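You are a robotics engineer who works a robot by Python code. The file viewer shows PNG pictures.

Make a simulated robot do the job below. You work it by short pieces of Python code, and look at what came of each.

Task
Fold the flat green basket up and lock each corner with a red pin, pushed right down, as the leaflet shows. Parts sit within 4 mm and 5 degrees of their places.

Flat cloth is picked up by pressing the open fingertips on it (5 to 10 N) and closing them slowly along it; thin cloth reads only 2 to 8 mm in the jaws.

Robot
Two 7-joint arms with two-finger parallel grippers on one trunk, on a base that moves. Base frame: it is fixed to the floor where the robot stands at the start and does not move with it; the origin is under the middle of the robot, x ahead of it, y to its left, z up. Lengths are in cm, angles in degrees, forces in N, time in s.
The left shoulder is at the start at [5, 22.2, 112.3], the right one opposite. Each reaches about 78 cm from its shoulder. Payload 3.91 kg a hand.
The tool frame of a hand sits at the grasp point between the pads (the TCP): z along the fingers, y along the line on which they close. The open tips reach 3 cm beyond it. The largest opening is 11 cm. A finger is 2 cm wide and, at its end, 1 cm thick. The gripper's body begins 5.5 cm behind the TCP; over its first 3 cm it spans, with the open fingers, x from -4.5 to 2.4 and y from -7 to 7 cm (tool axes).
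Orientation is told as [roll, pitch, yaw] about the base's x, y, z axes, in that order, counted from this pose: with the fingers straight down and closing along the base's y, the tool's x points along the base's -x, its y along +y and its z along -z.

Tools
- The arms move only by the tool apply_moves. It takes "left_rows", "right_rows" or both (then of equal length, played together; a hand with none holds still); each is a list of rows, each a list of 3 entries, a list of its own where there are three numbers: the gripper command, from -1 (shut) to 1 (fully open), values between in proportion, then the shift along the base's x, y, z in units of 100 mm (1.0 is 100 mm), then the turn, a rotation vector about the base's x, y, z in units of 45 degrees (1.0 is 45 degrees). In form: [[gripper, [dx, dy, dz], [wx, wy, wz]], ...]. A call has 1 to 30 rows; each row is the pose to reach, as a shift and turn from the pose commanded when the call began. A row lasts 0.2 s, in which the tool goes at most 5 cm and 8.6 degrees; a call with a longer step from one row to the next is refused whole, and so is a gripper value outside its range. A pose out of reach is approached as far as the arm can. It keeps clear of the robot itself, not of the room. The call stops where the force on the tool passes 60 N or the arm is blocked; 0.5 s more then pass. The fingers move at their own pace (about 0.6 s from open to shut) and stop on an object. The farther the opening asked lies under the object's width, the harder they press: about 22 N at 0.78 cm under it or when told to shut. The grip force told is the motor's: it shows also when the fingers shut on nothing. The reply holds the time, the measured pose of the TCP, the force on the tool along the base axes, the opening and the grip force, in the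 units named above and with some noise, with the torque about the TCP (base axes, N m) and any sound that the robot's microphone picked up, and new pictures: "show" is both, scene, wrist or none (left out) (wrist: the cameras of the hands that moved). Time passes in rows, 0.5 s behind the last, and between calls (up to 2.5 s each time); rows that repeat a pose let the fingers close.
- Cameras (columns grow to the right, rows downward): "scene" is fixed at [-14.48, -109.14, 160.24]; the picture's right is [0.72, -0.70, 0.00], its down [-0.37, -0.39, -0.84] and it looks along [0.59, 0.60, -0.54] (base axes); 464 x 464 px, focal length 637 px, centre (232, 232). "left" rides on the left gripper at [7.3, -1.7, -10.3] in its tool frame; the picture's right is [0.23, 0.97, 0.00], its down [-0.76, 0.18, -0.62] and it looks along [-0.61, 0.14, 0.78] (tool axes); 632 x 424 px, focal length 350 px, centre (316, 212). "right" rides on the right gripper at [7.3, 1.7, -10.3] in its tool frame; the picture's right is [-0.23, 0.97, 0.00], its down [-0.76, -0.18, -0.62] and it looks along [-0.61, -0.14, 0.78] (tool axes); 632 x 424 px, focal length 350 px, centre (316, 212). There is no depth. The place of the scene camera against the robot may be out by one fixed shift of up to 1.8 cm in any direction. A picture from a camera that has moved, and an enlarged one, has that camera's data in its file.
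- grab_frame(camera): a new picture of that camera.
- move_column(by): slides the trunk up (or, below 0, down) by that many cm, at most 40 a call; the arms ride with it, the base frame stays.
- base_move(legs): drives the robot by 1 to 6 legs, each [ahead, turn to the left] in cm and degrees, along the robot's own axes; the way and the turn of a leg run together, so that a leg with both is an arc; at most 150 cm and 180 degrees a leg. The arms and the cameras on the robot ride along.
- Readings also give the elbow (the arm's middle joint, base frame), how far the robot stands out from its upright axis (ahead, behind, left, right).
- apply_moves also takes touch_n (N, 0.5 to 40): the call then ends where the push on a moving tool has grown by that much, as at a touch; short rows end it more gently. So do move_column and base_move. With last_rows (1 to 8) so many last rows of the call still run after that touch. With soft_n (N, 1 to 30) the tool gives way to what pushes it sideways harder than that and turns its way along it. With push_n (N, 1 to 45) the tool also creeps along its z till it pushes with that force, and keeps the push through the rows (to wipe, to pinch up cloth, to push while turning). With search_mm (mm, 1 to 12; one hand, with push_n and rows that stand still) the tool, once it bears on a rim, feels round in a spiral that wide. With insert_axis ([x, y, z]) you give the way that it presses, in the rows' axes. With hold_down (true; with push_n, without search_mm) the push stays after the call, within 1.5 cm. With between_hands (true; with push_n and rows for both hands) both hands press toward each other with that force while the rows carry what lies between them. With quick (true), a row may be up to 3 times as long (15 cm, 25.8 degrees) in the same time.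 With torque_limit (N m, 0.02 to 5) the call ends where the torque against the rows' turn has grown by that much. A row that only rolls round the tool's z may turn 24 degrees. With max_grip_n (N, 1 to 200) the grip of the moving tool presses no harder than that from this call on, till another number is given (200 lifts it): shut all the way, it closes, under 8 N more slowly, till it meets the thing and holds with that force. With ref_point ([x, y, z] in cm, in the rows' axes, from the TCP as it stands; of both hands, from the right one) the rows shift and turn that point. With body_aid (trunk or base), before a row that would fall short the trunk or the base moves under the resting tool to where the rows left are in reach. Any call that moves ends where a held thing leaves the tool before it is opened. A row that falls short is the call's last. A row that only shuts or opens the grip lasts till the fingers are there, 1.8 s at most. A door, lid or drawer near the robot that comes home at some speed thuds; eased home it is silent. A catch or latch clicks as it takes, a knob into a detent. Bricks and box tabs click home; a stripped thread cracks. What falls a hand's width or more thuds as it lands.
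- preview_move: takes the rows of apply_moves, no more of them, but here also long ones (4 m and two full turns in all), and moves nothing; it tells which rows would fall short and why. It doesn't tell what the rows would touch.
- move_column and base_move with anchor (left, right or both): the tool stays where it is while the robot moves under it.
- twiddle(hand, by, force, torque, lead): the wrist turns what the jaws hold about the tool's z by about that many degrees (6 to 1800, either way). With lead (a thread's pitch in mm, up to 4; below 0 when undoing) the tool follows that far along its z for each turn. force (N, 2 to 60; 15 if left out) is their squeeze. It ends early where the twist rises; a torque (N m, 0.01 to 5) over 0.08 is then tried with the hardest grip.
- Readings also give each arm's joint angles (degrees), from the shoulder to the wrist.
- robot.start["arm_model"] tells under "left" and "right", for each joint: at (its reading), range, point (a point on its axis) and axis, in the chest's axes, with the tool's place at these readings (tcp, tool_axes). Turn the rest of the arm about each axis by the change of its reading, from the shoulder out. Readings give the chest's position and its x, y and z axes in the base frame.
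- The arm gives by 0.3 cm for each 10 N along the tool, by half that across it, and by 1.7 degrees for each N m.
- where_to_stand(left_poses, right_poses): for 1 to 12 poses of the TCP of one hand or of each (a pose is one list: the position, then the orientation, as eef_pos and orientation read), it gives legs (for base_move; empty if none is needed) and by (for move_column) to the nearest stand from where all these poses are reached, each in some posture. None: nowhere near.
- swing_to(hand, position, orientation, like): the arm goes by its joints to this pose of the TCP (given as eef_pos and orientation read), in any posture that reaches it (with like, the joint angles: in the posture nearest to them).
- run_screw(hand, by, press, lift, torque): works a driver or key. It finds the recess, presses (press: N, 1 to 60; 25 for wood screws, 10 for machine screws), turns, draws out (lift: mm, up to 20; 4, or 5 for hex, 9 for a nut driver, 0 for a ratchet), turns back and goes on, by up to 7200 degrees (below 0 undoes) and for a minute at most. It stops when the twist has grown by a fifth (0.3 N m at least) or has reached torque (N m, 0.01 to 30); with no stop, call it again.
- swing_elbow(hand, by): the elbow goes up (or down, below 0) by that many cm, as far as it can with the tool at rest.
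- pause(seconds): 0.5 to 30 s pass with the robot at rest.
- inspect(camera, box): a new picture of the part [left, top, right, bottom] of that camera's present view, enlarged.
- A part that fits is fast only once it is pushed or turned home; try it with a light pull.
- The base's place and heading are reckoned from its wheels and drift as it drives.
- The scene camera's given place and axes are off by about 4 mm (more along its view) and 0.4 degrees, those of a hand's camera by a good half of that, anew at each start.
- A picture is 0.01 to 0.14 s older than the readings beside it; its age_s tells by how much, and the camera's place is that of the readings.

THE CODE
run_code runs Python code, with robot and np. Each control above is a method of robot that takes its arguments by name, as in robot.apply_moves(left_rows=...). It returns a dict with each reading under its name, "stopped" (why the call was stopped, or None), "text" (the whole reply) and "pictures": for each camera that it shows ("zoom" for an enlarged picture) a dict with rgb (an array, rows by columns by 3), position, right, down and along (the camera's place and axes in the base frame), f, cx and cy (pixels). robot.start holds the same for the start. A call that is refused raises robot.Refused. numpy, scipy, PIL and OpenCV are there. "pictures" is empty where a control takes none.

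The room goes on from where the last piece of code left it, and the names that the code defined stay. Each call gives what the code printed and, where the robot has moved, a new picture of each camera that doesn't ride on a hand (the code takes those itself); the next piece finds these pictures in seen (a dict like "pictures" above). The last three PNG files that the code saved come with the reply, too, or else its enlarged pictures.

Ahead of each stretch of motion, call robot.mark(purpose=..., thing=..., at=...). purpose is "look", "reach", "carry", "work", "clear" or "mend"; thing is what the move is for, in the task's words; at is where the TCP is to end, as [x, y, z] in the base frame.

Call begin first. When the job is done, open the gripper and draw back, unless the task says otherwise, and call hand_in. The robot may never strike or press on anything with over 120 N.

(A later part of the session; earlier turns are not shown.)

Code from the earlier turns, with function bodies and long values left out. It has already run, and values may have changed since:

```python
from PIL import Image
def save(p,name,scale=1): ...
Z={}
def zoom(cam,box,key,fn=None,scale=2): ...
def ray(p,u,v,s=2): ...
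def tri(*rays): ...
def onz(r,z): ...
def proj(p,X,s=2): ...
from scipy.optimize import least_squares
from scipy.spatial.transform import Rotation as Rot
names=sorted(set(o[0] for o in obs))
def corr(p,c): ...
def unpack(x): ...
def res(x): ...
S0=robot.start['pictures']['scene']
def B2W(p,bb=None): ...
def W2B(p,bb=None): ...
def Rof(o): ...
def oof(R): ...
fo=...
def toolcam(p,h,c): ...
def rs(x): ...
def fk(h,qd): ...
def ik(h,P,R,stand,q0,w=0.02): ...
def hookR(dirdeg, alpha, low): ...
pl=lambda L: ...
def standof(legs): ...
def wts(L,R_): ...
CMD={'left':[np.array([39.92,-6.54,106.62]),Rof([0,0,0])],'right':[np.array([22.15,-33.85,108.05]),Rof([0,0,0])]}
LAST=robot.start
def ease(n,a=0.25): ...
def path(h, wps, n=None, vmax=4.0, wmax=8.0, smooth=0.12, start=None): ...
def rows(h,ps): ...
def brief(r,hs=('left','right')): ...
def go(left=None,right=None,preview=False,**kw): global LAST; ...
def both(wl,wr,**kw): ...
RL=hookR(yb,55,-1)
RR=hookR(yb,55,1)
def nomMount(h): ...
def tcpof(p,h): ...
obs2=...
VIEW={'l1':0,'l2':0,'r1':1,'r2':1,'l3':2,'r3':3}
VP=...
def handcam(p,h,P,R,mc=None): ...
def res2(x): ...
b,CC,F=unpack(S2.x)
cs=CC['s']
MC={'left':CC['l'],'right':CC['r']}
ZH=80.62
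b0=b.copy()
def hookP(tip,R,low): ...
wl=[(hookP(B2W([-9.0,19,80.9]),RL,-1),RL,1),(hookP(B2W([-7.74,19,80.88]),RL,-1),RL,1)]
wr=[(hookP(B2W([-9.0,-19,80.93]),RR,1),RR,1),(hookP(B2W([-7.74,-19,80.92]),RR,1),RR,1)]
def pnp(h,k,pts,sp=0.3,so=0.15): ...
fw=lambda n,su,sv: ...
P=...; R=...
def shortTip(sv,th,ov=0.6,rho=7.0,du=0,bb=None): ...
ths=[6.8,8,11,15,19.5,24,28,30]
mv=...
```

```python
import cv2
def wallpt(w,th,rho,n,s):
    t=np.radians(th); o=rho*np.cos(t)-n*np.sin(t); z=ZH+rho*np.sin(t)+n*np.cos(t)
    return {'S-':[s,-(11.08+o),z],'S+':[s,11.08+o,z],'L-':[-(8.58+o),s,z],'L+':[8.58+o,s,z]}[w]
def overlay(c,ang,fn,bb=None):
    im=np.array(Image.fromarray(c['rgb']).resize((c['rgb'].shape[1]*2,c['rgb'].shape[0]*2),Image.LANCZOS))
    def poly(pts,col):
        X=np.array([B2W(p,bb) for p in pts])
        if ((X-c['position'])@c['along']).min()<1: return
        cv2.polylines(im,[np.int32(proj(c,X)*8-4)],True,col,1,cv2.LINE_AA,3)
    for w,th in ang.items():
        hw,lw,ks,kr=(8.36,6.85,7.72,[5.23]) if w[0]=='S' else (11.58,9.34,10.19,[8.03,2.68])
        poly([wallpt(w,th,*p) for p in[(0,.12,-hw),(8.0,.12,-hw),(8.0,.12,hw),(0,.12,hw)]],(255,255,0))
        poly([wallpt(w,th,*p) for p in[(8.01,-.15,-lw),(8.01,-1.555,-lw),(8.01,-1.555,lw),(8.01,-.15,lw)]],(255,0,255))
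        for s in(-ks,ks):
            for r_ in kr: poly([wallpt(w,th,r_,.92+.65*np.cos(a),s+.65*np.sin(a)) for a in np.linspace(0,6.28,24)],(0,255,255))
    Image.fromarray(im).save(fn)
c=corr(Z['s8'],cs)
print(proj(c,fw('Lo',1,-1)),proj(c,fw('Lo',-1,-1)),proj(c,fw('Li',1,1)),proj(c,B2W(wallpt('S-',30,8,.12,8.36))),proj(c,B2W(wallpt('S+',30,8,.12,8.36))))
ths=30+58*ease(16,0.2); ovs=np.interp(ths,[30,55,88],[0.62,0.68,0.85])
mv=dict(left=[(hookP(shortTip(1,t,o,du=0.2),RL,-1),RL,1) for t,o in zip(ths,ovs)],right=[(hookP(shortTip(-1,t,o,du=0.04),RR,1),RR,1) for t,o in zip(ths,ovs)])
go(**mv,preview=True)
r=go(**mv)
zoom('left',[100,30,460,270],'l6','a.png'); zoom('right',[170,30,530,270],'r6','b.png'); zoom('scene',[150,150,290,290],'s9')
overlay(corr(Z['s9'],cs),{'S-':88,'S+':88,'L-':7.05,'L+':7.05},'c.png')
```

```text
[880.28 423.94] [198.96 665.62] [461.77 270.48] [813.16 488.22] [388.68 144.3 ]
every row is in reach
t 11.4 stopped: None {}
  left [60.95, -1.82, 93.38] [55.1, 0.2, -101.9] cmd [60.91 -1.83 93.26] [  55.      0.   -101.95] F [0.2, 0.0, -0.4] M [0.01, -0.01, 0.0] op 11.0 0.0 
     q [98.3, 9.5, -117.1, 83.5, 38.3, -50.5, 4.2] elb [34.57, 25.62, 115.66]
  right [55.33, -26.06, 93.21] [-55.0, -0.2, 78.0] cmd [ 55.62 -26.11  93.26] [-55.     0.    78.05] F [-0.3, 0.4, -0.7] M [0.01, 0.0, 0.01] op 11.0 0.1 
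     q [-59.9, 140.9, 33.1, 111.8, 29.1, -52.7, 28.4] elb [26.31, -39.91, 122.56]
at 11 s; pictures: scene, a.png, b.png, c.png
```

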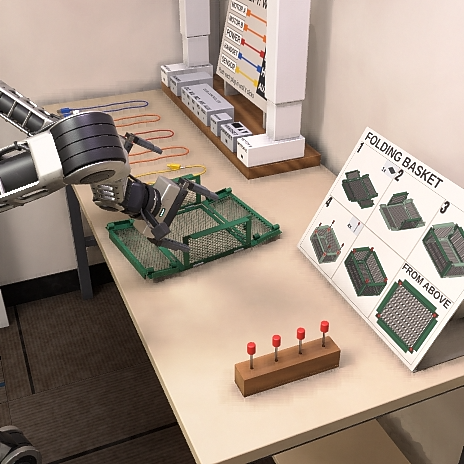

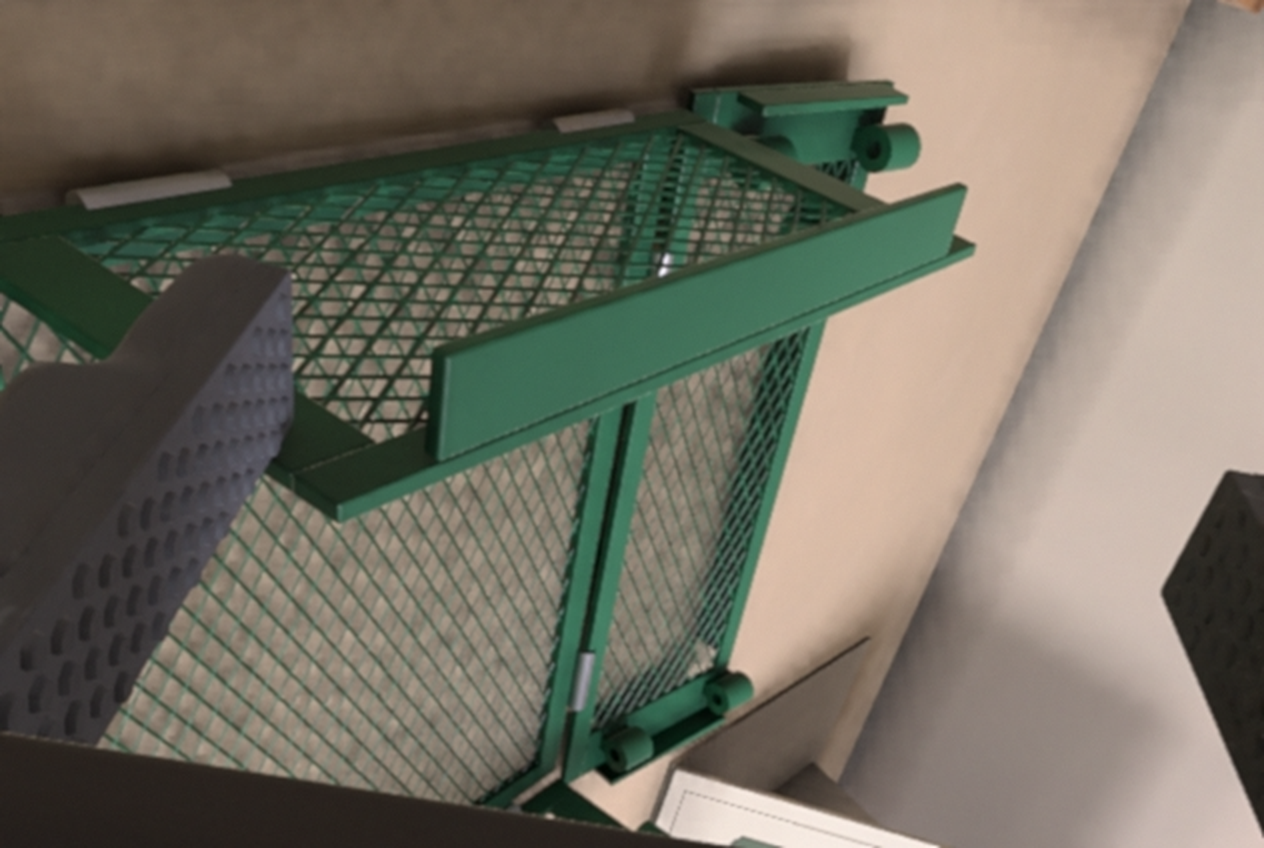

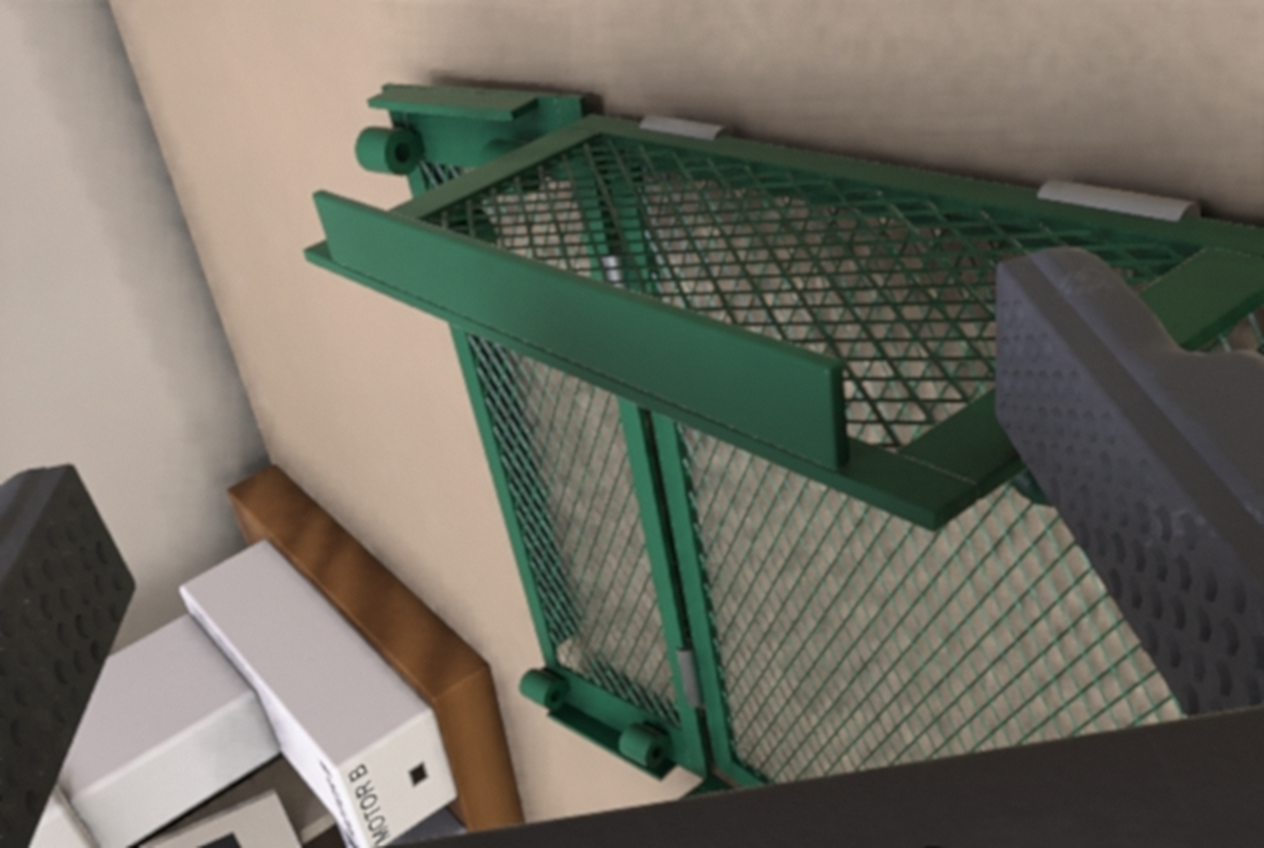

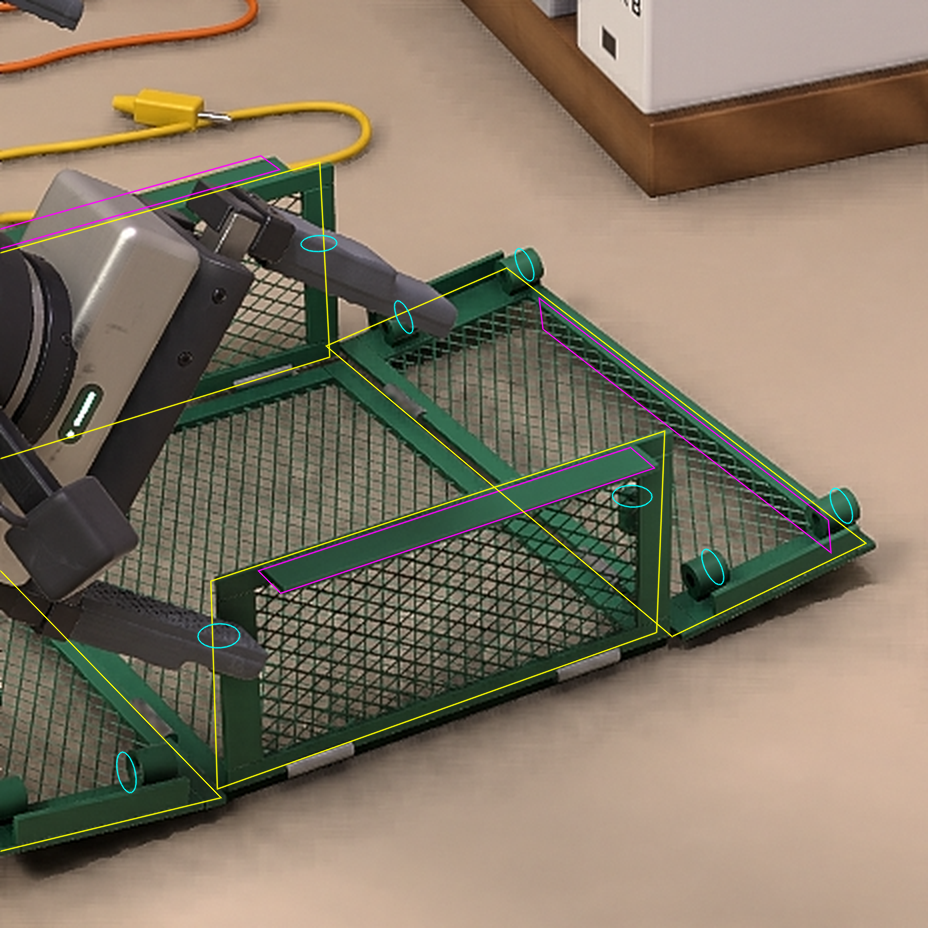

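```python
T0=np.radians(7.05); WF={}
for n,f in F.items():
    short=n[0]=='S' or n.startswith('K2'); o=(f[1]-11.08) if short else (f[0]-8.58); dz=f[2]-ZH
    WF[n]=(short,o*np.cos(T0)+dz*np.sin(T0),-o*np.sin(T0)+dz*np.cos(T0),f[0] if short else f[1])
print({k:np.round(v[1:],2).tolist() for k,v in WF.items()})
ANG={'S-':88,'S+':88,'L-':7.05,'L+':7.05}; WN=list(ANG)
def feat(n,su,sv,ang=None,bb=None):
    ang=ang or ANG; sh,rho,nn,s=WF[n]
    w=('S'+'-+'[sv>0]) if sh else ('L'+'-+'[su>0])
    return B2W(wallpt(w,ang[w],rho,nn,s*(su if sh else sv)),bb)
HN={'l':'left','r':'right'}
def fit(ob,free,groups=None,sig=1.5):
    # ob: {pic:[(name,su,sv,u,v)]}; pictures of one hand in a call share a pose
    hs=sorted(set(k[0] for k in ob if k[0]!='s')); base={}
    for a in hs:
        k=[k for k in ob if k[0]==a][0]; P,R=tcpof(Z[k],HN[a]); base[a]=((P+LAST[HN[a]+'_eef_pos'])/2,Rot.from_matrix([R,Rof(LAST[HN[a]+'_orientation'])]).mean().as_matrix())
    def un(x):
        ang=dict(ANG); ang.update(zip(free,x[3:3+len(free)])); e=x[3+len(free):].reshape(-1,6)
        return x[:3],ang,{a:(base[a][0]+e[i,:3],Rot.from_rotvec(np.radians(e[i,3:])).as_matrix()@base[a][1]) for i,a in enumerate(hs)},e
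    def f(x):
        bb,ang,hp,e=un(x); out=[]
        for k,L in ob.items():
            c=corr(Z[k],cs) if k[0]=='s' else handcam(Z[k],HN[k[0]],*hp[k[0]])
            for n,su,sv,u,v in L: out+=list((proj(c,feat(n,su,sv,ang,bb))-[u,v])/sig)
        return np.r_[out,(e/[.08,.08,.08,.1,.1,.1]).ravel()]
    s=least_squares(f,np.r_[b,[ANG[w] for w in free],np.zeros(6*len(hs))]); bb,ang,hp,e=un(s.x)
    sd=np.sqrt(np.diag(np.linalg.inv(s.jac.T@s.jac)))
    print('b',bb,{k:round(float(v),2) for k,v in ang.items()},'sd',sd[:3+len(free)],'\ne',e,'\nres',np.round(s.fun[:len(s.fun)-6*len(hs)],1).tolist())
    return bb,ang,hp
ob={'l6':[('So',-1,1,338,521),('So',1,1,976,253),('Sl',-1,1,443,356),('Sl',1,1,967,188),('K1i',1,1,873,149),('K1i',1,-1,718,697),('K3i',1,-1,617,752),('Lh',1,-1,582,680),('Sh',-1,1,152,193),('Sh',1,1,592,124)],
'r6':[('So',-1,-1,936,529),('So',1,-1,303,258),('Sl',-1,-1,833,371),('Sl',1,-1,313,195),('K1i',1,-1,403,152),('K1i',1,1,555,690),('K3i',1,1,655,749),('Lh',1,1,690,677),('Sh',-1,-1,1119,204),('Sh',1,-1,684,129)],
's9':[('So',1,-1,668,431),('So',-1,-1,214,581),('So',1,1,333,166),('Lo',1,-1,874,543)]}
b,ANG,hp=fit(ob,['S-','S+'])
print(W2B(hp['l'][0]+hp['l'][1]@[0,-5.54,2.97]),W2B(hp['r'][0]+hp['r'][1]@[0,5.54,2.97]))
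```

```text
{'K1i': [6.62, 0.92, 10.2], 'K1o': [8.03, 0.94, 10.19], 'K2i': [4.05, 0.91, 7.71], 'K2o': [5.23, 0.98, 7.73], 'K3i': [1.44, 0.89, 10.19], 'K3o': [2.69, 0.93, 10.18], 'Lh': [0.0, 0.0, 6.57], 'Li': [0.09, -0.0, 11.59], 'Ll': [8.0, -1.56, 9.34], 'Lo': [8.02, 0.04, 11.58], 'Sh': [-0.0, -0.0, 5.09], 'Si': [0.04, 0.02, 8.35], 'Sl': [8.01, -1.56, 6.85], 'So': [8.0, 0.12, 8.36]}
b [ 64.99 -15.49 -12.23] {'S-': 90.02, 'S+': 90.19, 'L-': 7.05, 'L+': 7.05} sd [0.03 0.03 0.07 0.16 0.16] 
e [[-0.11 -0.27  0.09  0.04  0.17 -0.04]
 [-0.01 -0.03  0.07 -0.04  0.14  0.05]] 
res [-1.3, -0.2, -1.1, 1.7, 2.2, -0.5, 2.1, -0.5, 0.2, -2.6, -0.2, 0.7, -1.0, 1.0, -0.2, -3.0, -0.1, 1.9, -2.1, 2.0, 1.3, 0.9, 0.9, 1.1, -1.6, -1.8, -2.4, -1.2, -0.5, -3.1, 0.6, 2.7, 1.7, 0.2, 0.8, -3.1, -0.6, 1.7, 1.2, 2.5, -0.5, -2.3, -0.8, -3.4, 0.3, -0.6, 0.2, 2.1]
[-7.73 12.22 87.15] [ -7.83 -12.46  87.  ]
at 11 s; pictures: none, as the robot has not moved
```

```python
zoom('scene',[205,195,290,280],'s10','a.png'); zoom('scene',[135,215,220,300],'s11','b.png'); zoom('scene',[165,160,245,240],'s12','c.png')
```

```text
at 11 s; pictures: a.png, b.png, c.png
```

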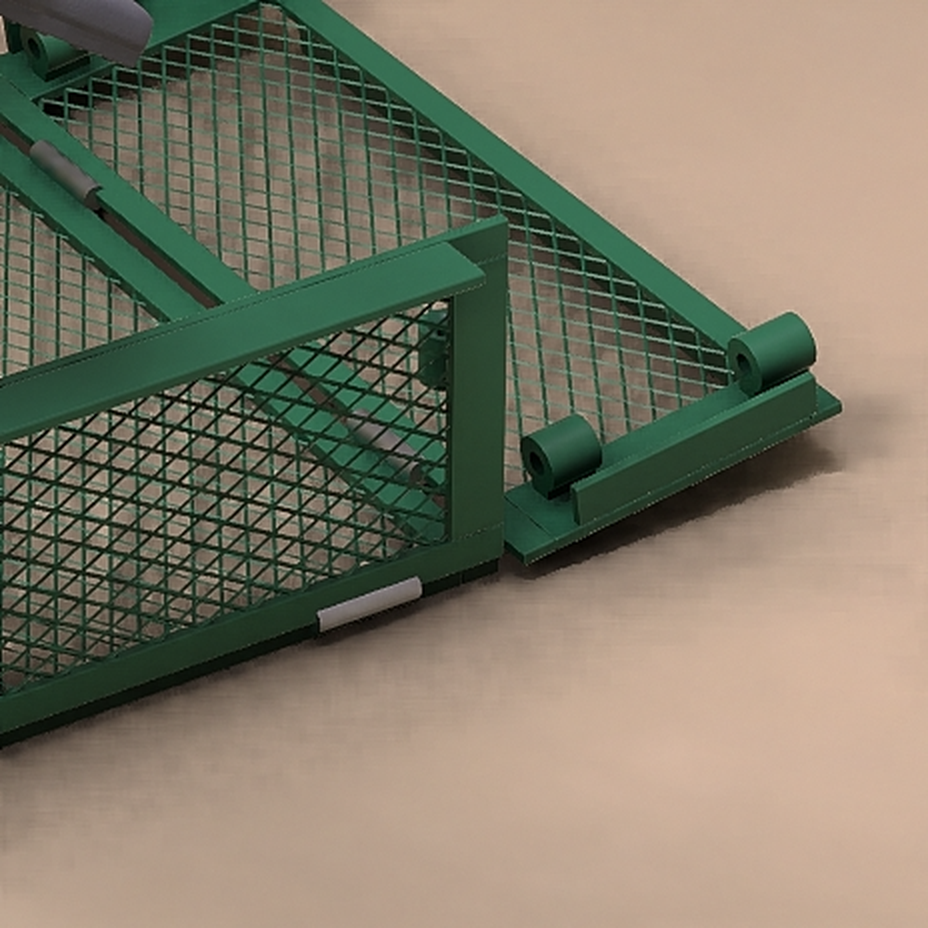

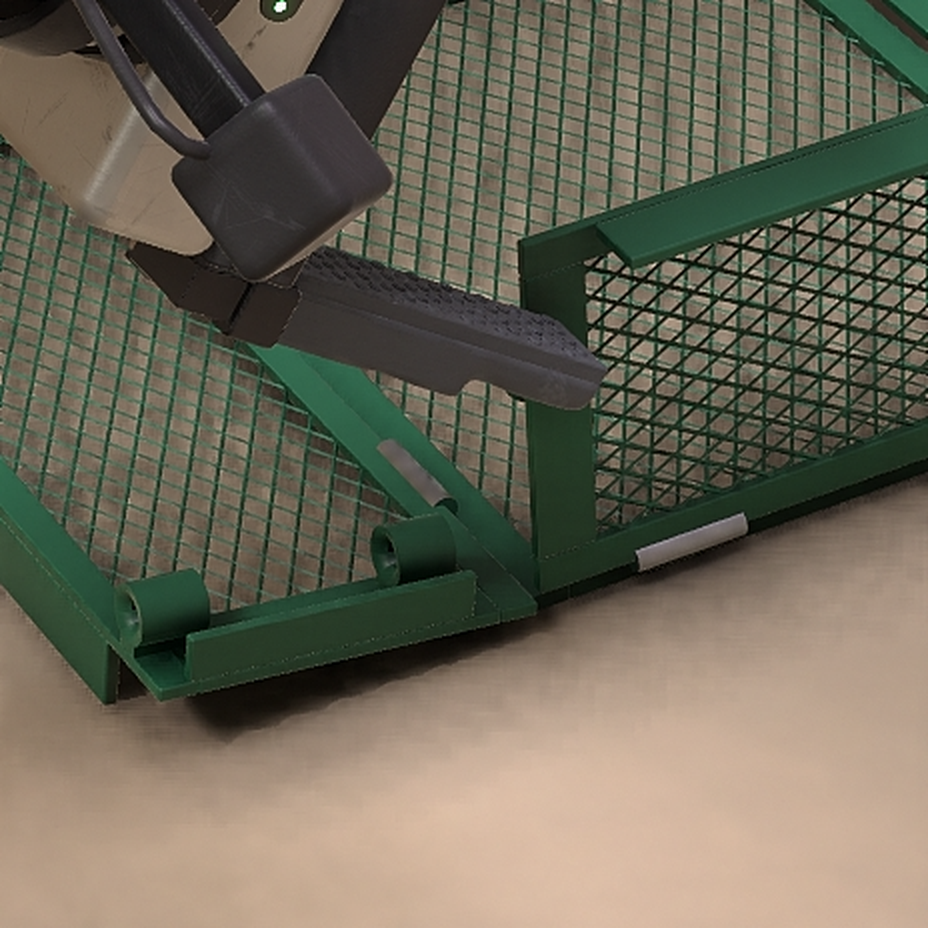

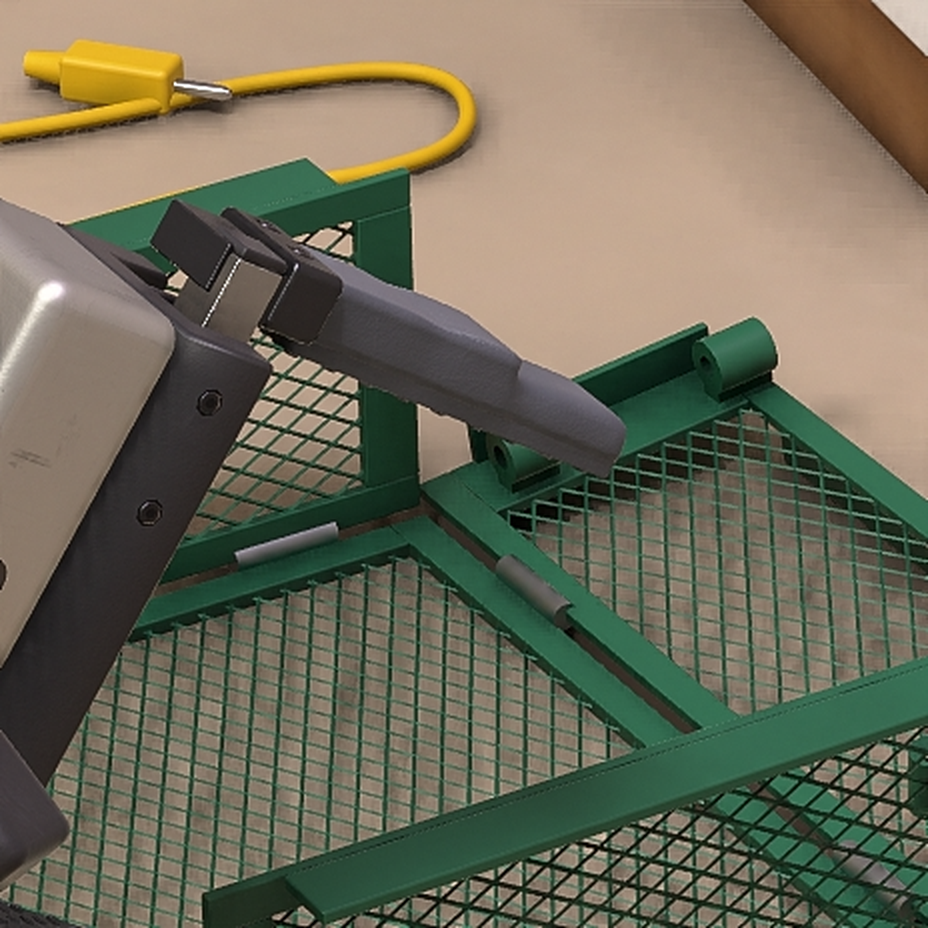

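```python
print(LAST['text'])
obB=[(n,su,sv,k,u,v) for k,L in ob.items() if k!='s9' for n,su,sv,u,v in L]+[
('So',1,-1,'s10',500,213),('Sl',1,-1,'s10',485,273),('Lo',1,-1,'s10',842,403),('K1i',1,-1,'s10',743,366),('K3i',1,-1,'s10',537,463),('Sh',1,-1,'s10',370,603),('Lh',1,1,'s10',66,174),('Li',1,-1,'s10',523,555),
('So',-1,-1,'s11',518,240),('Sl',-1,-1,'s11',634,259),('Lo',-1,-1,'s11',161,690),('Ll',-1,-1,'s11',107,705),('K1o',-1,-1,'s11',130,614),('K3o',-1,-1,'s11',385,555),('Sh',-1,-1,'s11',692,541),('Li',-1,-1,'s11',536,607),
('So',1,1,'s12',410,174),('Sl',1,1,'s12',305,158),('K1i',1,1,'s12',707,366),('K3i',1,1,'s12',500,458),('Si',1,1,'s12',420,503),('Sh',1,1,'s12',286,543),('Lh',1,1,'s12',534,591)]
OB=[(0,)+o for o in obs2]+[(1,)+o for o in obB]
def avgpose(k,h,r):
    P,R=tcpof(Z[k],h); return (h,(P+r[h+'_eef_pos'])/2,Rot.from_matrix([R,Rof(r[h+'_orientation'])]).mean().as_matrix())
VP3=VP+[avgpose('l6','left',LAST),avgpose('r6','right',LAST)]; VIEW.update(l6=4,r6=5)
fn=[n for n in names]
def wp(H,w,th,rho,n,s):
    t=np.radians(th); o=rho*np.cos(t)-n*np.sin(t); z=H[2]+rho*np.sin(t)+n*np.cos(t)
    return {'S-':[s,-(H[1]+o),z],'S+':[s,H[1]+o,z],'L-':[-(H[0]+o),s,z],'L+':[H[0]+o,s,z]}[w]
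def un3(x):
    return dict(b=x[:6].reshape(2,3),c={'s':x[6:12],'l':x[12:18],'r':x[18:24]},H=x[24:27],th=x[27:31],fg=x[31:34],e=x[34:70].reshape(6,6),W={n:x[70+3*i:73+3*i] for i,n in enumerate(fn)})
def res3(x):
    d=un3(x); c=d['c']; e=d['e']; W=d['W']; fg=d['fg']; out=[]
    V=[(h,P+e[i,:3],Rot.from_rotvec(np.radians(e[i,3:])).as_matrix()@R) for i,(h,P,R) in enumerate(VP3)]
    cams={k:(corr(Z[k],c['s']) if k[0]=='s' else handcam(Z[k],*V[VIEW[k]],c[k[0]])) for k in set(o[4] for o in OB)|{'s6','sf'}}
    A=[{'S-':d['th'][0],'S+':d['th'][0],'L-':d['th'][1],'L+':d['th'][1]},{'S-':d['th'][2],'S+':d['th'][3],'L-':d['th'][1],'L+':d['th'][1]}]
    for st,n,su,sv,k,u,v in OB:
        sh=WF[n][0]; w=('S'+'-+'[sv>0]) if sh else ('L'+'-+'[su>0])
        X=B2W(wp(d['H'],w,A[st][w],W[n][0],W[n][1],W[n][2]*(su if sh else sv)),d['b'][st])
        out+=list((proj(cams[k],X)-[u,v])/(4 if n[1]=='h' else 1.3))
    for h in('left','right'):
        for k,(a,s),u,v in fo[h]: out+=list((proj(toolcam(Z[k],h,c[h[0]]),fg*[a,s,1])-[u,v])/2.5)
    for k,i,a,u,v in [('s6',3,1,417,540),('s6',3,-1,360,483),('sf',1,1,156,377),('sf',1,-1,241,339),('s11',5,1,607,368)]:
        out+=list((proj(cams[k],V[i][1]+V[i][2]@(fg*[a,1,1]))-[u,v])/2)
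    out+=list(c['s'][:3]/1.0)+list(c['s'][3:]/0.3)
    for k in 'lr': out+=list(c[k][:3]/0.2)+list(c[k][3:]/0.2)
    out+=list((e/[.08,.08,.08,.1,.1,.1]).ravel())+list((fg-[1,5.5,3])/0.05)
    out+=list(np.r_[W['Lh'][:2],W['Sh'][:2],W['So'][1]-W['Si'][1],W['Lo'][1]-W['Li'][1],W['K1o'][1]-W['K3o'][1],W['K1i'][1]-W['K3i'][1]]/0.005)+[(d['th'][0]-d['th'][1])/0.1]
    return np.array(out)
x0=np.r_[b0,b,cs,MC['left'],MC['right'],8.58,11.08,80.62,7,7,90,90,.97,5.55,2.97,np.zeros(36),np.concatenate([WF[n][1:] for n in fn])]
S3=least_squares(res3,x0); D3=un3(S3.x)
for k,v in D3.items(): print(k,v)
print(np.sqrt(np.mean(S3.fun**2)),np.abs(S3.fun).max(),np.sqrt(np.diag(np.linalg.inv(S3.jac.T@S3.jac)))[24:31])
```

```text
time_s: 11.4
left_eef_pos: [60.95, -1.82, 93.38]
left_orientation: [55.1, 0.2, -101.9]
left_ft_force: [0.2, 0.0, -0.4]
left_moment: [0.01, -0.01, 0.0]
left_opening: 11.0
left_grasp_force: 0.0
left_joint angles: [98.3, 9.5, -117.1, 83.5, 38.3, -50.5, 4.2]
left_elbow: [34.57, 25.62, 115.66]
right_eef_pos: [55.33, -26.06, 93.21]
right_orientation: [-55.0, -0.2, 78.0]
right_ft_force: [-0.3, 0.4, -0.7]
right_moment: [0.01, 0.0, 0.01]
right_opening: 11.0
right_grasp_force: 0.1
right_joint angles: [-59.9, 140.9, 33.1, 111.8, 29.1, -52.7, 28.4]
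right_elbow: [26.31, -39.91, 122.56]
left joints allow a turn about the tool's z of: [200.0, -250.0]
right joints allow a turn about the tool's z of: [150.0, -200.0]
trunk travel left (down, up): [-36.5, 11.8]
robot x, y, heading: [0.02, 0.18, -0.1]
stands out: [67.1, 29.3, 32.2, 47.5]
chest position: [0.07, -0.08, 112.23]
chest axes: [[1.0, 0.0, 0.0], [0.0, 1.0, 0.0001], [0.0, -0.0001, 1.0]]
b [[ 64.81 -15.33 -11.94]
 [ 65.16 -15.39 -12.21]]
c {'s': array([ 0.13, -0.26, -1.26,  0.05, -0.05, -0.12]), 'l': array([-0.06, -0.06,  0.29, -0.01, -0.27,  0.04]), 'r': array([-0.04, -0.17,  0.06,  0.08, -0.05,  0.1 ])}
H [ 8.58 11.13 80.54]
th [ 7.6   7.47 90.42 90.38]
fg [0.97 5.54 2.97]
e [[ 0.03 -0.05  0.    0.04 -0.01  0.08]
 [-0.03  0.03  0.04 -0.06  0.06  0.05]
 [ 0.04  0.05 -0.04  0.03 -0.01 -0.03]
 [-0.07  0.04 -0.01  0.05 -0.01 -0.06]
 [ 0.01 -0.05 -0.   -0.02  0.07 -0.05]
 [ 0.02 -0.02  0.01  0.01  0.04  0.1 ]]
W {'K1i': array([ 6.63,  0.9 , 10.16]), 'K1o': array([ 8.06,  0.94, 10.18]), 'K2i': array([4.  , 0.91, 7.71]), 'K2o': array([5.17, 0.97, 7.73]), 'K3i': array([ 1.46,  0.91, 10.16]), 'K3o': array([ 2.7 ,  0.94, 10.17]), 'Lh': array([0.  , 0.  , 6.58]), 'Li': array([ 0.1 ,  0.03, 11.57]), 'Ll': array([ 8.  , -1.59,  9.33]), 'Lo': array([ 8.04,  0.03, 11.57]), 'Sh': array([-0.  , -0.  ,  5.11]), 'Si': array([-0.01,  0.08,  8.36]), 'Sl': array([ 7.93, -1.58,  6.86]), 'So': array([7.95, 0.08, 8.36])}
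0.7703563500018977 2.8366569703065965 [0.04 0.03 0.06 0.09 0.08 0.26 0.26]
at 11 s; pictures: none, as the robot has not moved
```

```python
b=D3['b'][1].copy(); yb=b[2]; cs=D3['c']['s']; MC={'left':D3['c']['l'],'right':D3['c']['r']}; HH=D3['H']; ZH=HH[2]; ZT=80.02
WF={n:(WF[n][0],)+tuple(D3['W'][n]) for n in fn}; ANG={'S-':90.4,'S+':90.4,'L-':7.47,'L+':7.47}
def wallpt(w,th,rho,n,s): return wp(HH,w,th,rho,n,s)
from scipy.spatial import cKDTree
Sc=corr(S0,cs)
a_=onz(ray(Sc,298,247,1),ZT); b_=onz(ray(Sc,413,372,1),ZT); t=(b_-a_)/np.linalg.norm(b_-a_)
o,d=ray(Sc,368,127,1); top=o+((a_-o)@t)/(d@t)*d
print('leaf foot',W2B(a_),W2B(onz(ray(handcam(Z['r3'],*VP[3]),117,135),ZT+.2)),W2B(top))
LEAF=np.array([a_+(b_-a_)*i+(top-a_)*j for i in np.linspace(0,1,90) for j in np.linspace(0,1,60)])
def boxpts(lo,hi,st=0.5):
    g=np.meshgrid(*[np.linspace(l,h,max(2,int((h-l)/st)+1)) for l,h in zip(lo,hi)]); p=np.stack([x.ravel() for x in g],1)
    return p[((np.abs(p-lo)<1e-6)|(np.abs(p-hi)<1e-6)).any(1)]
def handpts(h,g):
    o=(g+1)*2.75; s=1 if h=='right' else -1
    f=np.r_[boxpts([-1,o,0.3],[1,o+1,3],.25),boxpts([-1,o,-5.5],[1,o+1.5,.3]),boxpts([-1.5,o,-7.5],[1.5,o+2.5,-4.5])]
    return np.r_[f,f*[1,-1,1]],np.r_[boxpts([-4.5,-7,-12],[2.6,7,-5.5]),boxpts([5.5,1.7*s-2,-14],[10.5,1.7*s+2,-8.8]),boxpts([-4.5,-4.5,-24],[4.5,4.5,-12],1)]
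def basketpts(ang):
    out=[]
    for w,th in ang.items():
        hw,lw=(8.36,6.86) if w[0]=='S' else (11.57,9.33)
        P=np.r_[boxpts([0,-.2,-hw],[8,.1,hw],.4),boxpts([7.8,-1.6,-lw],[8,0,lw],.4)]
        if w[0]=='L': P=np.r_[P,boxpts([1,0,9.5],[8,1.6,hw],.4),boxpts([1,0,-hw],[8,1.6,-9.5],.4)]
        out+=[wallpt(w,th,*p) for p in P]
    return B2W(out)
TL=cKDTree(LEAF)
def clear(h,ps,shift=np.zeros(3)):
    TB=cKDTree(basketpts(ANG)); out=[]
    for P,R,g in ps:
        f,bd=[x@R.T+P+shift for x in handpts(h,g)]; al=np.r_[f,bd]
        out.append([TB.query(f)[0].min(),TB.query(bd)[0].min(),TL.query(al)[0].min(),al[:,2].min()-ZT])
    out=np.array(out); print(h,'finger',np.round(out[:,0],1).tolist(),'\n  body',out[:,1].min().round(1),'leaf',out[:,2].min().round(1),'table',out[:,3].min().round(2))
RL2=hookR(yb-90,55,-1); RR2=hookR(yb+65,55,-1)
def longP(h,th,l=0.73,rho=7.0,off=(0,0,0)):
    # contact on the hinge-side pad edge, l behind the tip, on the wall's outer side edge
    w,s,R=('L-',11.57,RL2) if h=='left' else ('L+',-11.57,RR2)
    return B2W(np.array(wallpt(w,th,rho,-0.2,s))+off)-R@[0.97,-5.54,2.97-l]
print(RL2[:,0],RR2[:,0])
for h,R in(('left',RL2),('right',RR2)):
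    P=longP(h,7.47); print(h,P,W2B(P+R@[.97,-5.54,2.97]),W2B(P+R@[-.97,-5.54,2.97])); clear(h,[(P,R,1)])
AL=longP('left',7.47,off=(0,2.8,2.2)); AR=longP('right',7.47,off=(-1.0,-2.2,1.6))
pre=AR+[-22,0,8.5]; print(AL,AR,pre)
Rb=Rot.from_euler('z',yb,degrees=True).as_matrix()
mv=both([(CMD['left'][0]+Rb@[-1.5,2,0.2],RL,1),(AL,RL2,1)],[(CMD['right'][0]+Rb@[-1,-3,1.5],RR,1),(pre,RR2,1)],vmax=2.0,smooth=0.08)
print(len(mv['left'])); clear('left',mv['left']); clear('right',mv['right']); clear('right',[(pre+[x,0,0],RR2,1) for x in range(0,23,2)])
go(**mv,preview=True);
```

```text
leaf foot [ 17.42 -16.56  80.02] [ 17.67 -16.5   80.22] [ 32.04 -18.92 106.22]
[ 0.98 -0.21  0.  ] [-0.8  0.6 -0. ]
left [51.19 -1.9  87.08] [-15.54  10.97  80.84] [-17.48  10.97  80.84]
left finger [0.0] 
  body 5.9 leaf 40.3 table 0.01
right [ 79.49 -29.51  87.08] [ 15.8  -11.03  80.84] [ 17.56 -11.85  80.84]
right finger [0.1] 
  body 3.3 leaf 1.6 table 0.01
[51.78  0.83 89.28] [ 78.05 -31.44  88.68] [ 56.05 -31.44  97.18]
25
left finger [0.2, 0.6, 1.2, 1.8, 2.4, 2.8, 3.1, 3.5, 3.3, 3.2, 3.0, 2.9, 2.8, 2.7, 2.6, 2.5, 2.4, 2.3, 2.2, 2.2, 2.2, 2.2, 2.2, 2.2, 2.2] 
  body 7.2 leaf 37.4 table 2.21
right finger [0.4, 1.1, 1.7, 2.0, 2.3, 2.2, 1.9, 1.9, 2.2, 2.7, 3.1, 3.6, 4.1, 4.8, 5.5, 6.3, 7.1, 7.9, 7.5, 7.1, 6.7, 6.2, 5.9, 5.7, 5.7] 
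  body 7.3 leaf 22.2 table 6.3
right finger [5.7, 5.3, 4.9, 4.6, 4.2, 3.9, 3.5, 3.1, 3.3, 4.3, 5.3, 6.8] 
  body 9.6 leaf 6.4 table 10.11
every row is in reach
at 11 s; pictures: scene
```

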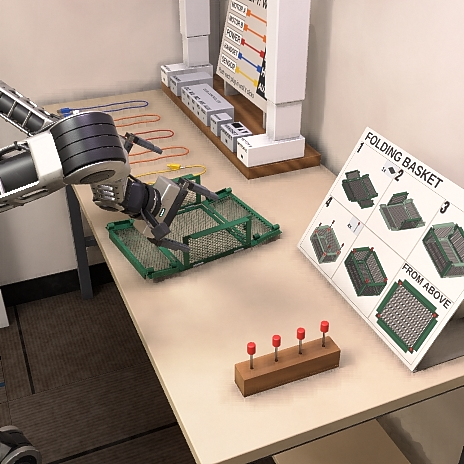

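```python
mv=both([(CMD['left'][0]+Rb@[-1.5,2,0.2],RL,1),(AL,RL2,1)],[(CMD['right'][0]+Rb@[-1,-3.3,1.7],RR,1),(pre,RR2,1)],vmax=2.2,smooth=0.08)
robot.mark(purpose='reach',thing='long walls of the green basket',at=AL.tolist())
r=go(**mv,show='wrist')
save(r['pictures']['left'],'a.png',2); save(r['pictures']['right'],'b.png',2)
zoom('scene',[100,130,290,320],'s13'); overlay(corr(Z['s13'],cs),ANG,'c.png'); print(r['stands out'])
```

```text
t 16.8 stopped: None {}
  left [51.53, 0.77, 89.2] [55.1, 0.1, 167.7] cmd [51.78  0.83 89.28] [ 55.     0.   167.79] F [-0.5, 0.0, 0.4] M [-0.01, -0.01, -0.02] op 11.0 0.0 
     q [95.1, 18.7, -127.5, 64.3, -1.7, 53.7, -13.2] elb [33.92, 30.24, 113.56]
  right [56.24, -31.37, 97.27] [54.9, -0.1, -37.4] cmd [ 56.05 -31.44  97.18] [ 55.     0.   -37.21] F [0.2, 0.4, -0.1] M [-0.01, -0.02, 0.01] op 11.0 0.0 
     q [-67.6, 117.5, 49.2, 81.3, 160.4, -38.7, 14.7] elb [19.4, -47.57, 116.78]
[63.6, 29.3, 37.7, 54.5]
at 17 s; pictures: scene, a.png, b.png, c.png
```

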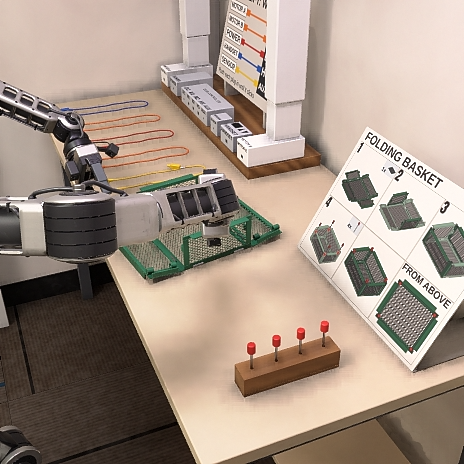

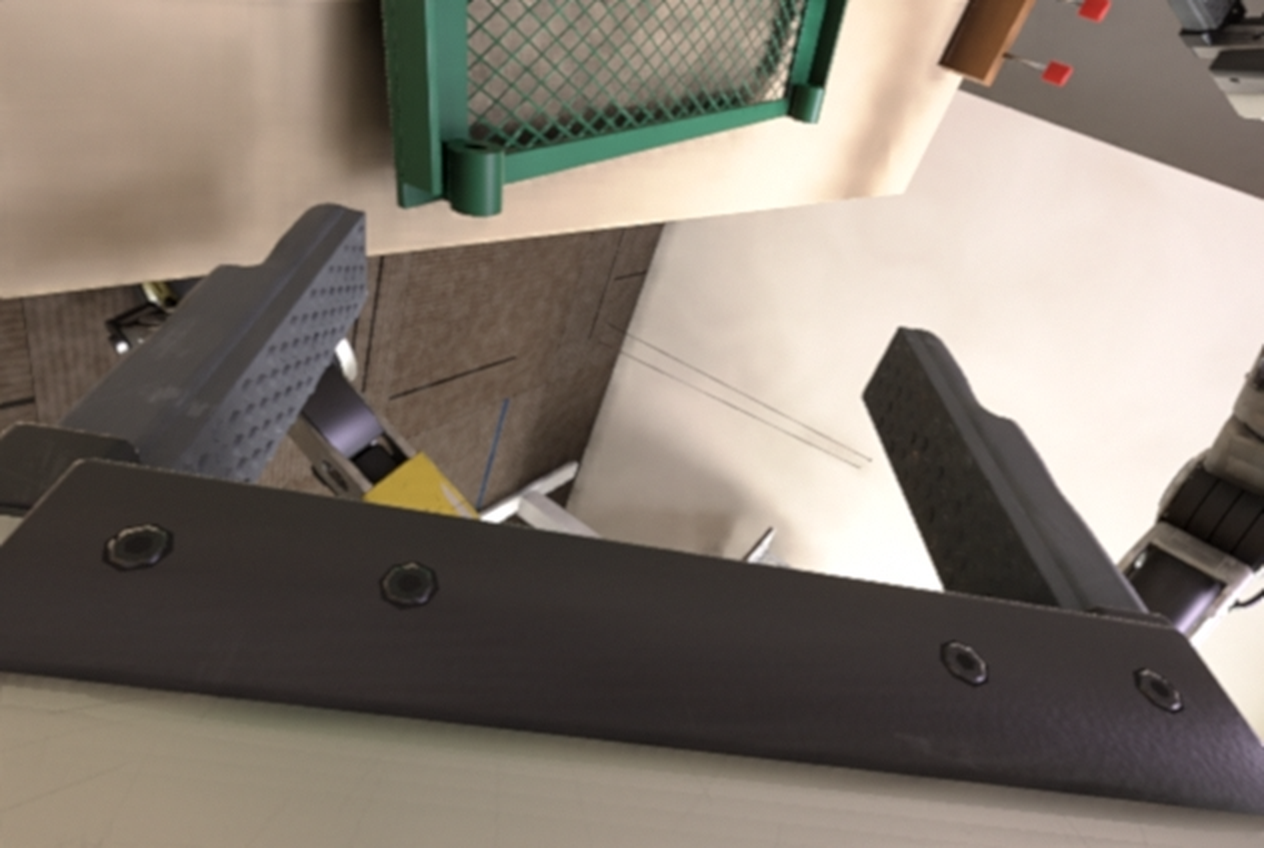

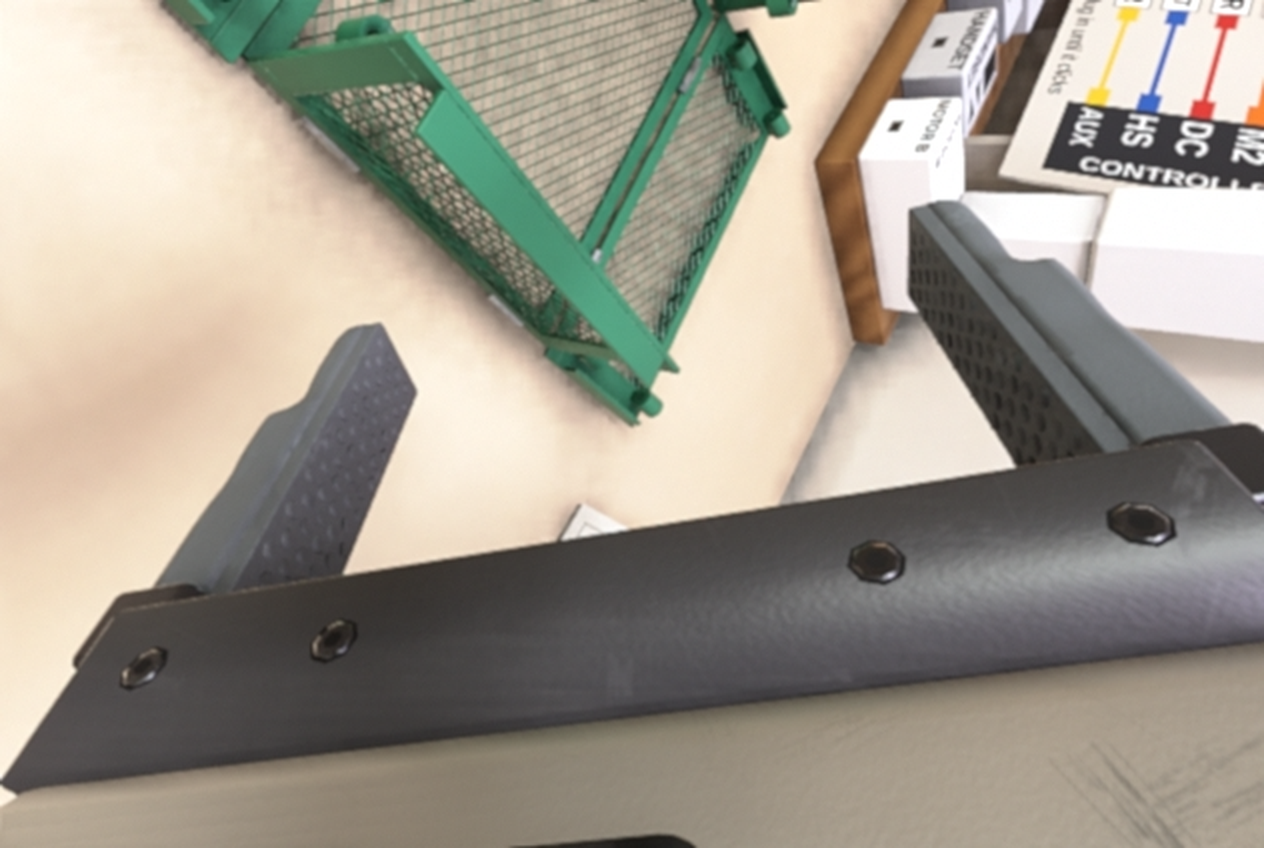

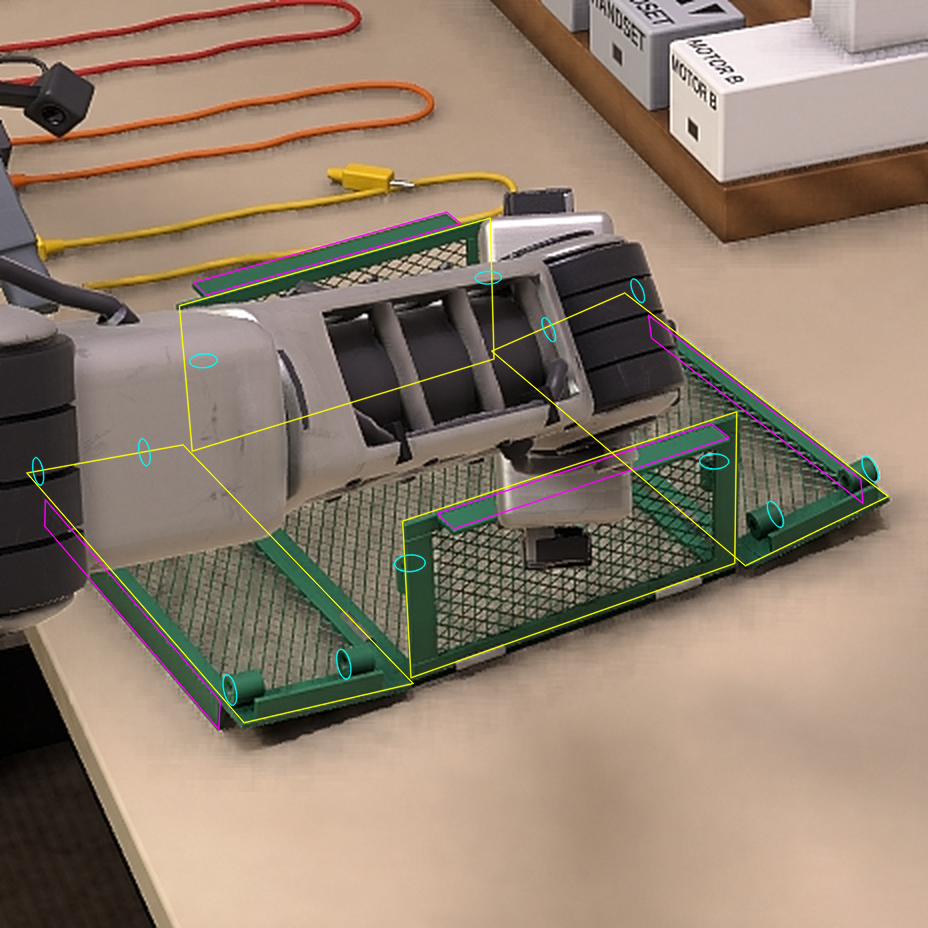

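```python
sh=np.array([-22,0,0]); RP=Rof([0,0,-35])
seq=[(AR+sh,RR2,1)]+[(longP('right',t)+sh,RR2,1) for t in(7.5,30,60,90)]+[(longP('right',90)+sh+[1,-4,4],RR2,1),(np.array([54,-61.4,97])+sh,RP,1),(np.array([54,-61.4,90.5])+sh,RP,1),(np.array([54,-61.4,100])+sh,RP,1),(B2W([7.7,10.17,100])+sh,RP,1),(B2W([7.7,10.17,92])+sh,RP,1),(np.array([41.4,-56.5,97])+sh,RP,1),(np.array([41.4,-56.5,90.5])+sh,RP,1),(B2W([-7.7,-10.17,100])+sh,RP,1),(B2W([-7.7,-10.17,92])+sh,RP,1)]
go(right=seq[:9],preview=True)
far=[(AL+[-15,25,10],RL2,1)]*len(seq)
go(right=seq,left=far,preview=True)
clear('right',[(AR,RR2,1)])
q=np.array(LAST['left_joint angles'])
for x in(0,8,15,22):
    q,e,pts=ik('left',AL,RL2,[x,0,0,112.2],q); print(x,q,round(e,2),pts[3])
zoom('left',[160,0,430,180],'l7','a.png');zoom('right',[90,0,420,221],'r7','b.png');
```

```text
right hand would fall short: row 1, 2, 3, 4 (row 1: joint 1, 5 at its end (1 is at the shoulder); short by 7.5 cm and 0.0 degrees; another posture of the arm reaches the last pose; with body_aid the robot looks for a place from which the rows are in reach)
right hand would fall short: row 1, 2, 3, 4, 10, 11, 12 (row 1: joint 1, 5 at its end (1 is at the shoulder); short by 7.7 cm and 0.0 degrees; another posture of the arm reaches the last pose; with body_aid the robot looks for a place from which the rows are in reach)
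right finger [1.6] 
  body 5.5 leaf 2.6 table 1.61
0 [  95.04   18.53 -127.46   63.65   -1.62   54.13  -13.07] 0.0 [ 33.72  30.17 113.51]
8 [ 100.95   27.68 -130.     90.11   -3.14   38.21  -12.9 ] 0.02 [ 39.82  34.69 116.08]
15 [ 104.37   32.89 -132.76  108.17   -4.51   25.99  -12.91] 0.01 [ 45.32  37.15 117.29]
22 [ 106.25   36.05 -135.79  123.69   -5.85   13.74  -13.46] 0.01 [ 51.29  38.61 117.78]
at 17 s; pictures: scene, a.png, b.png
```

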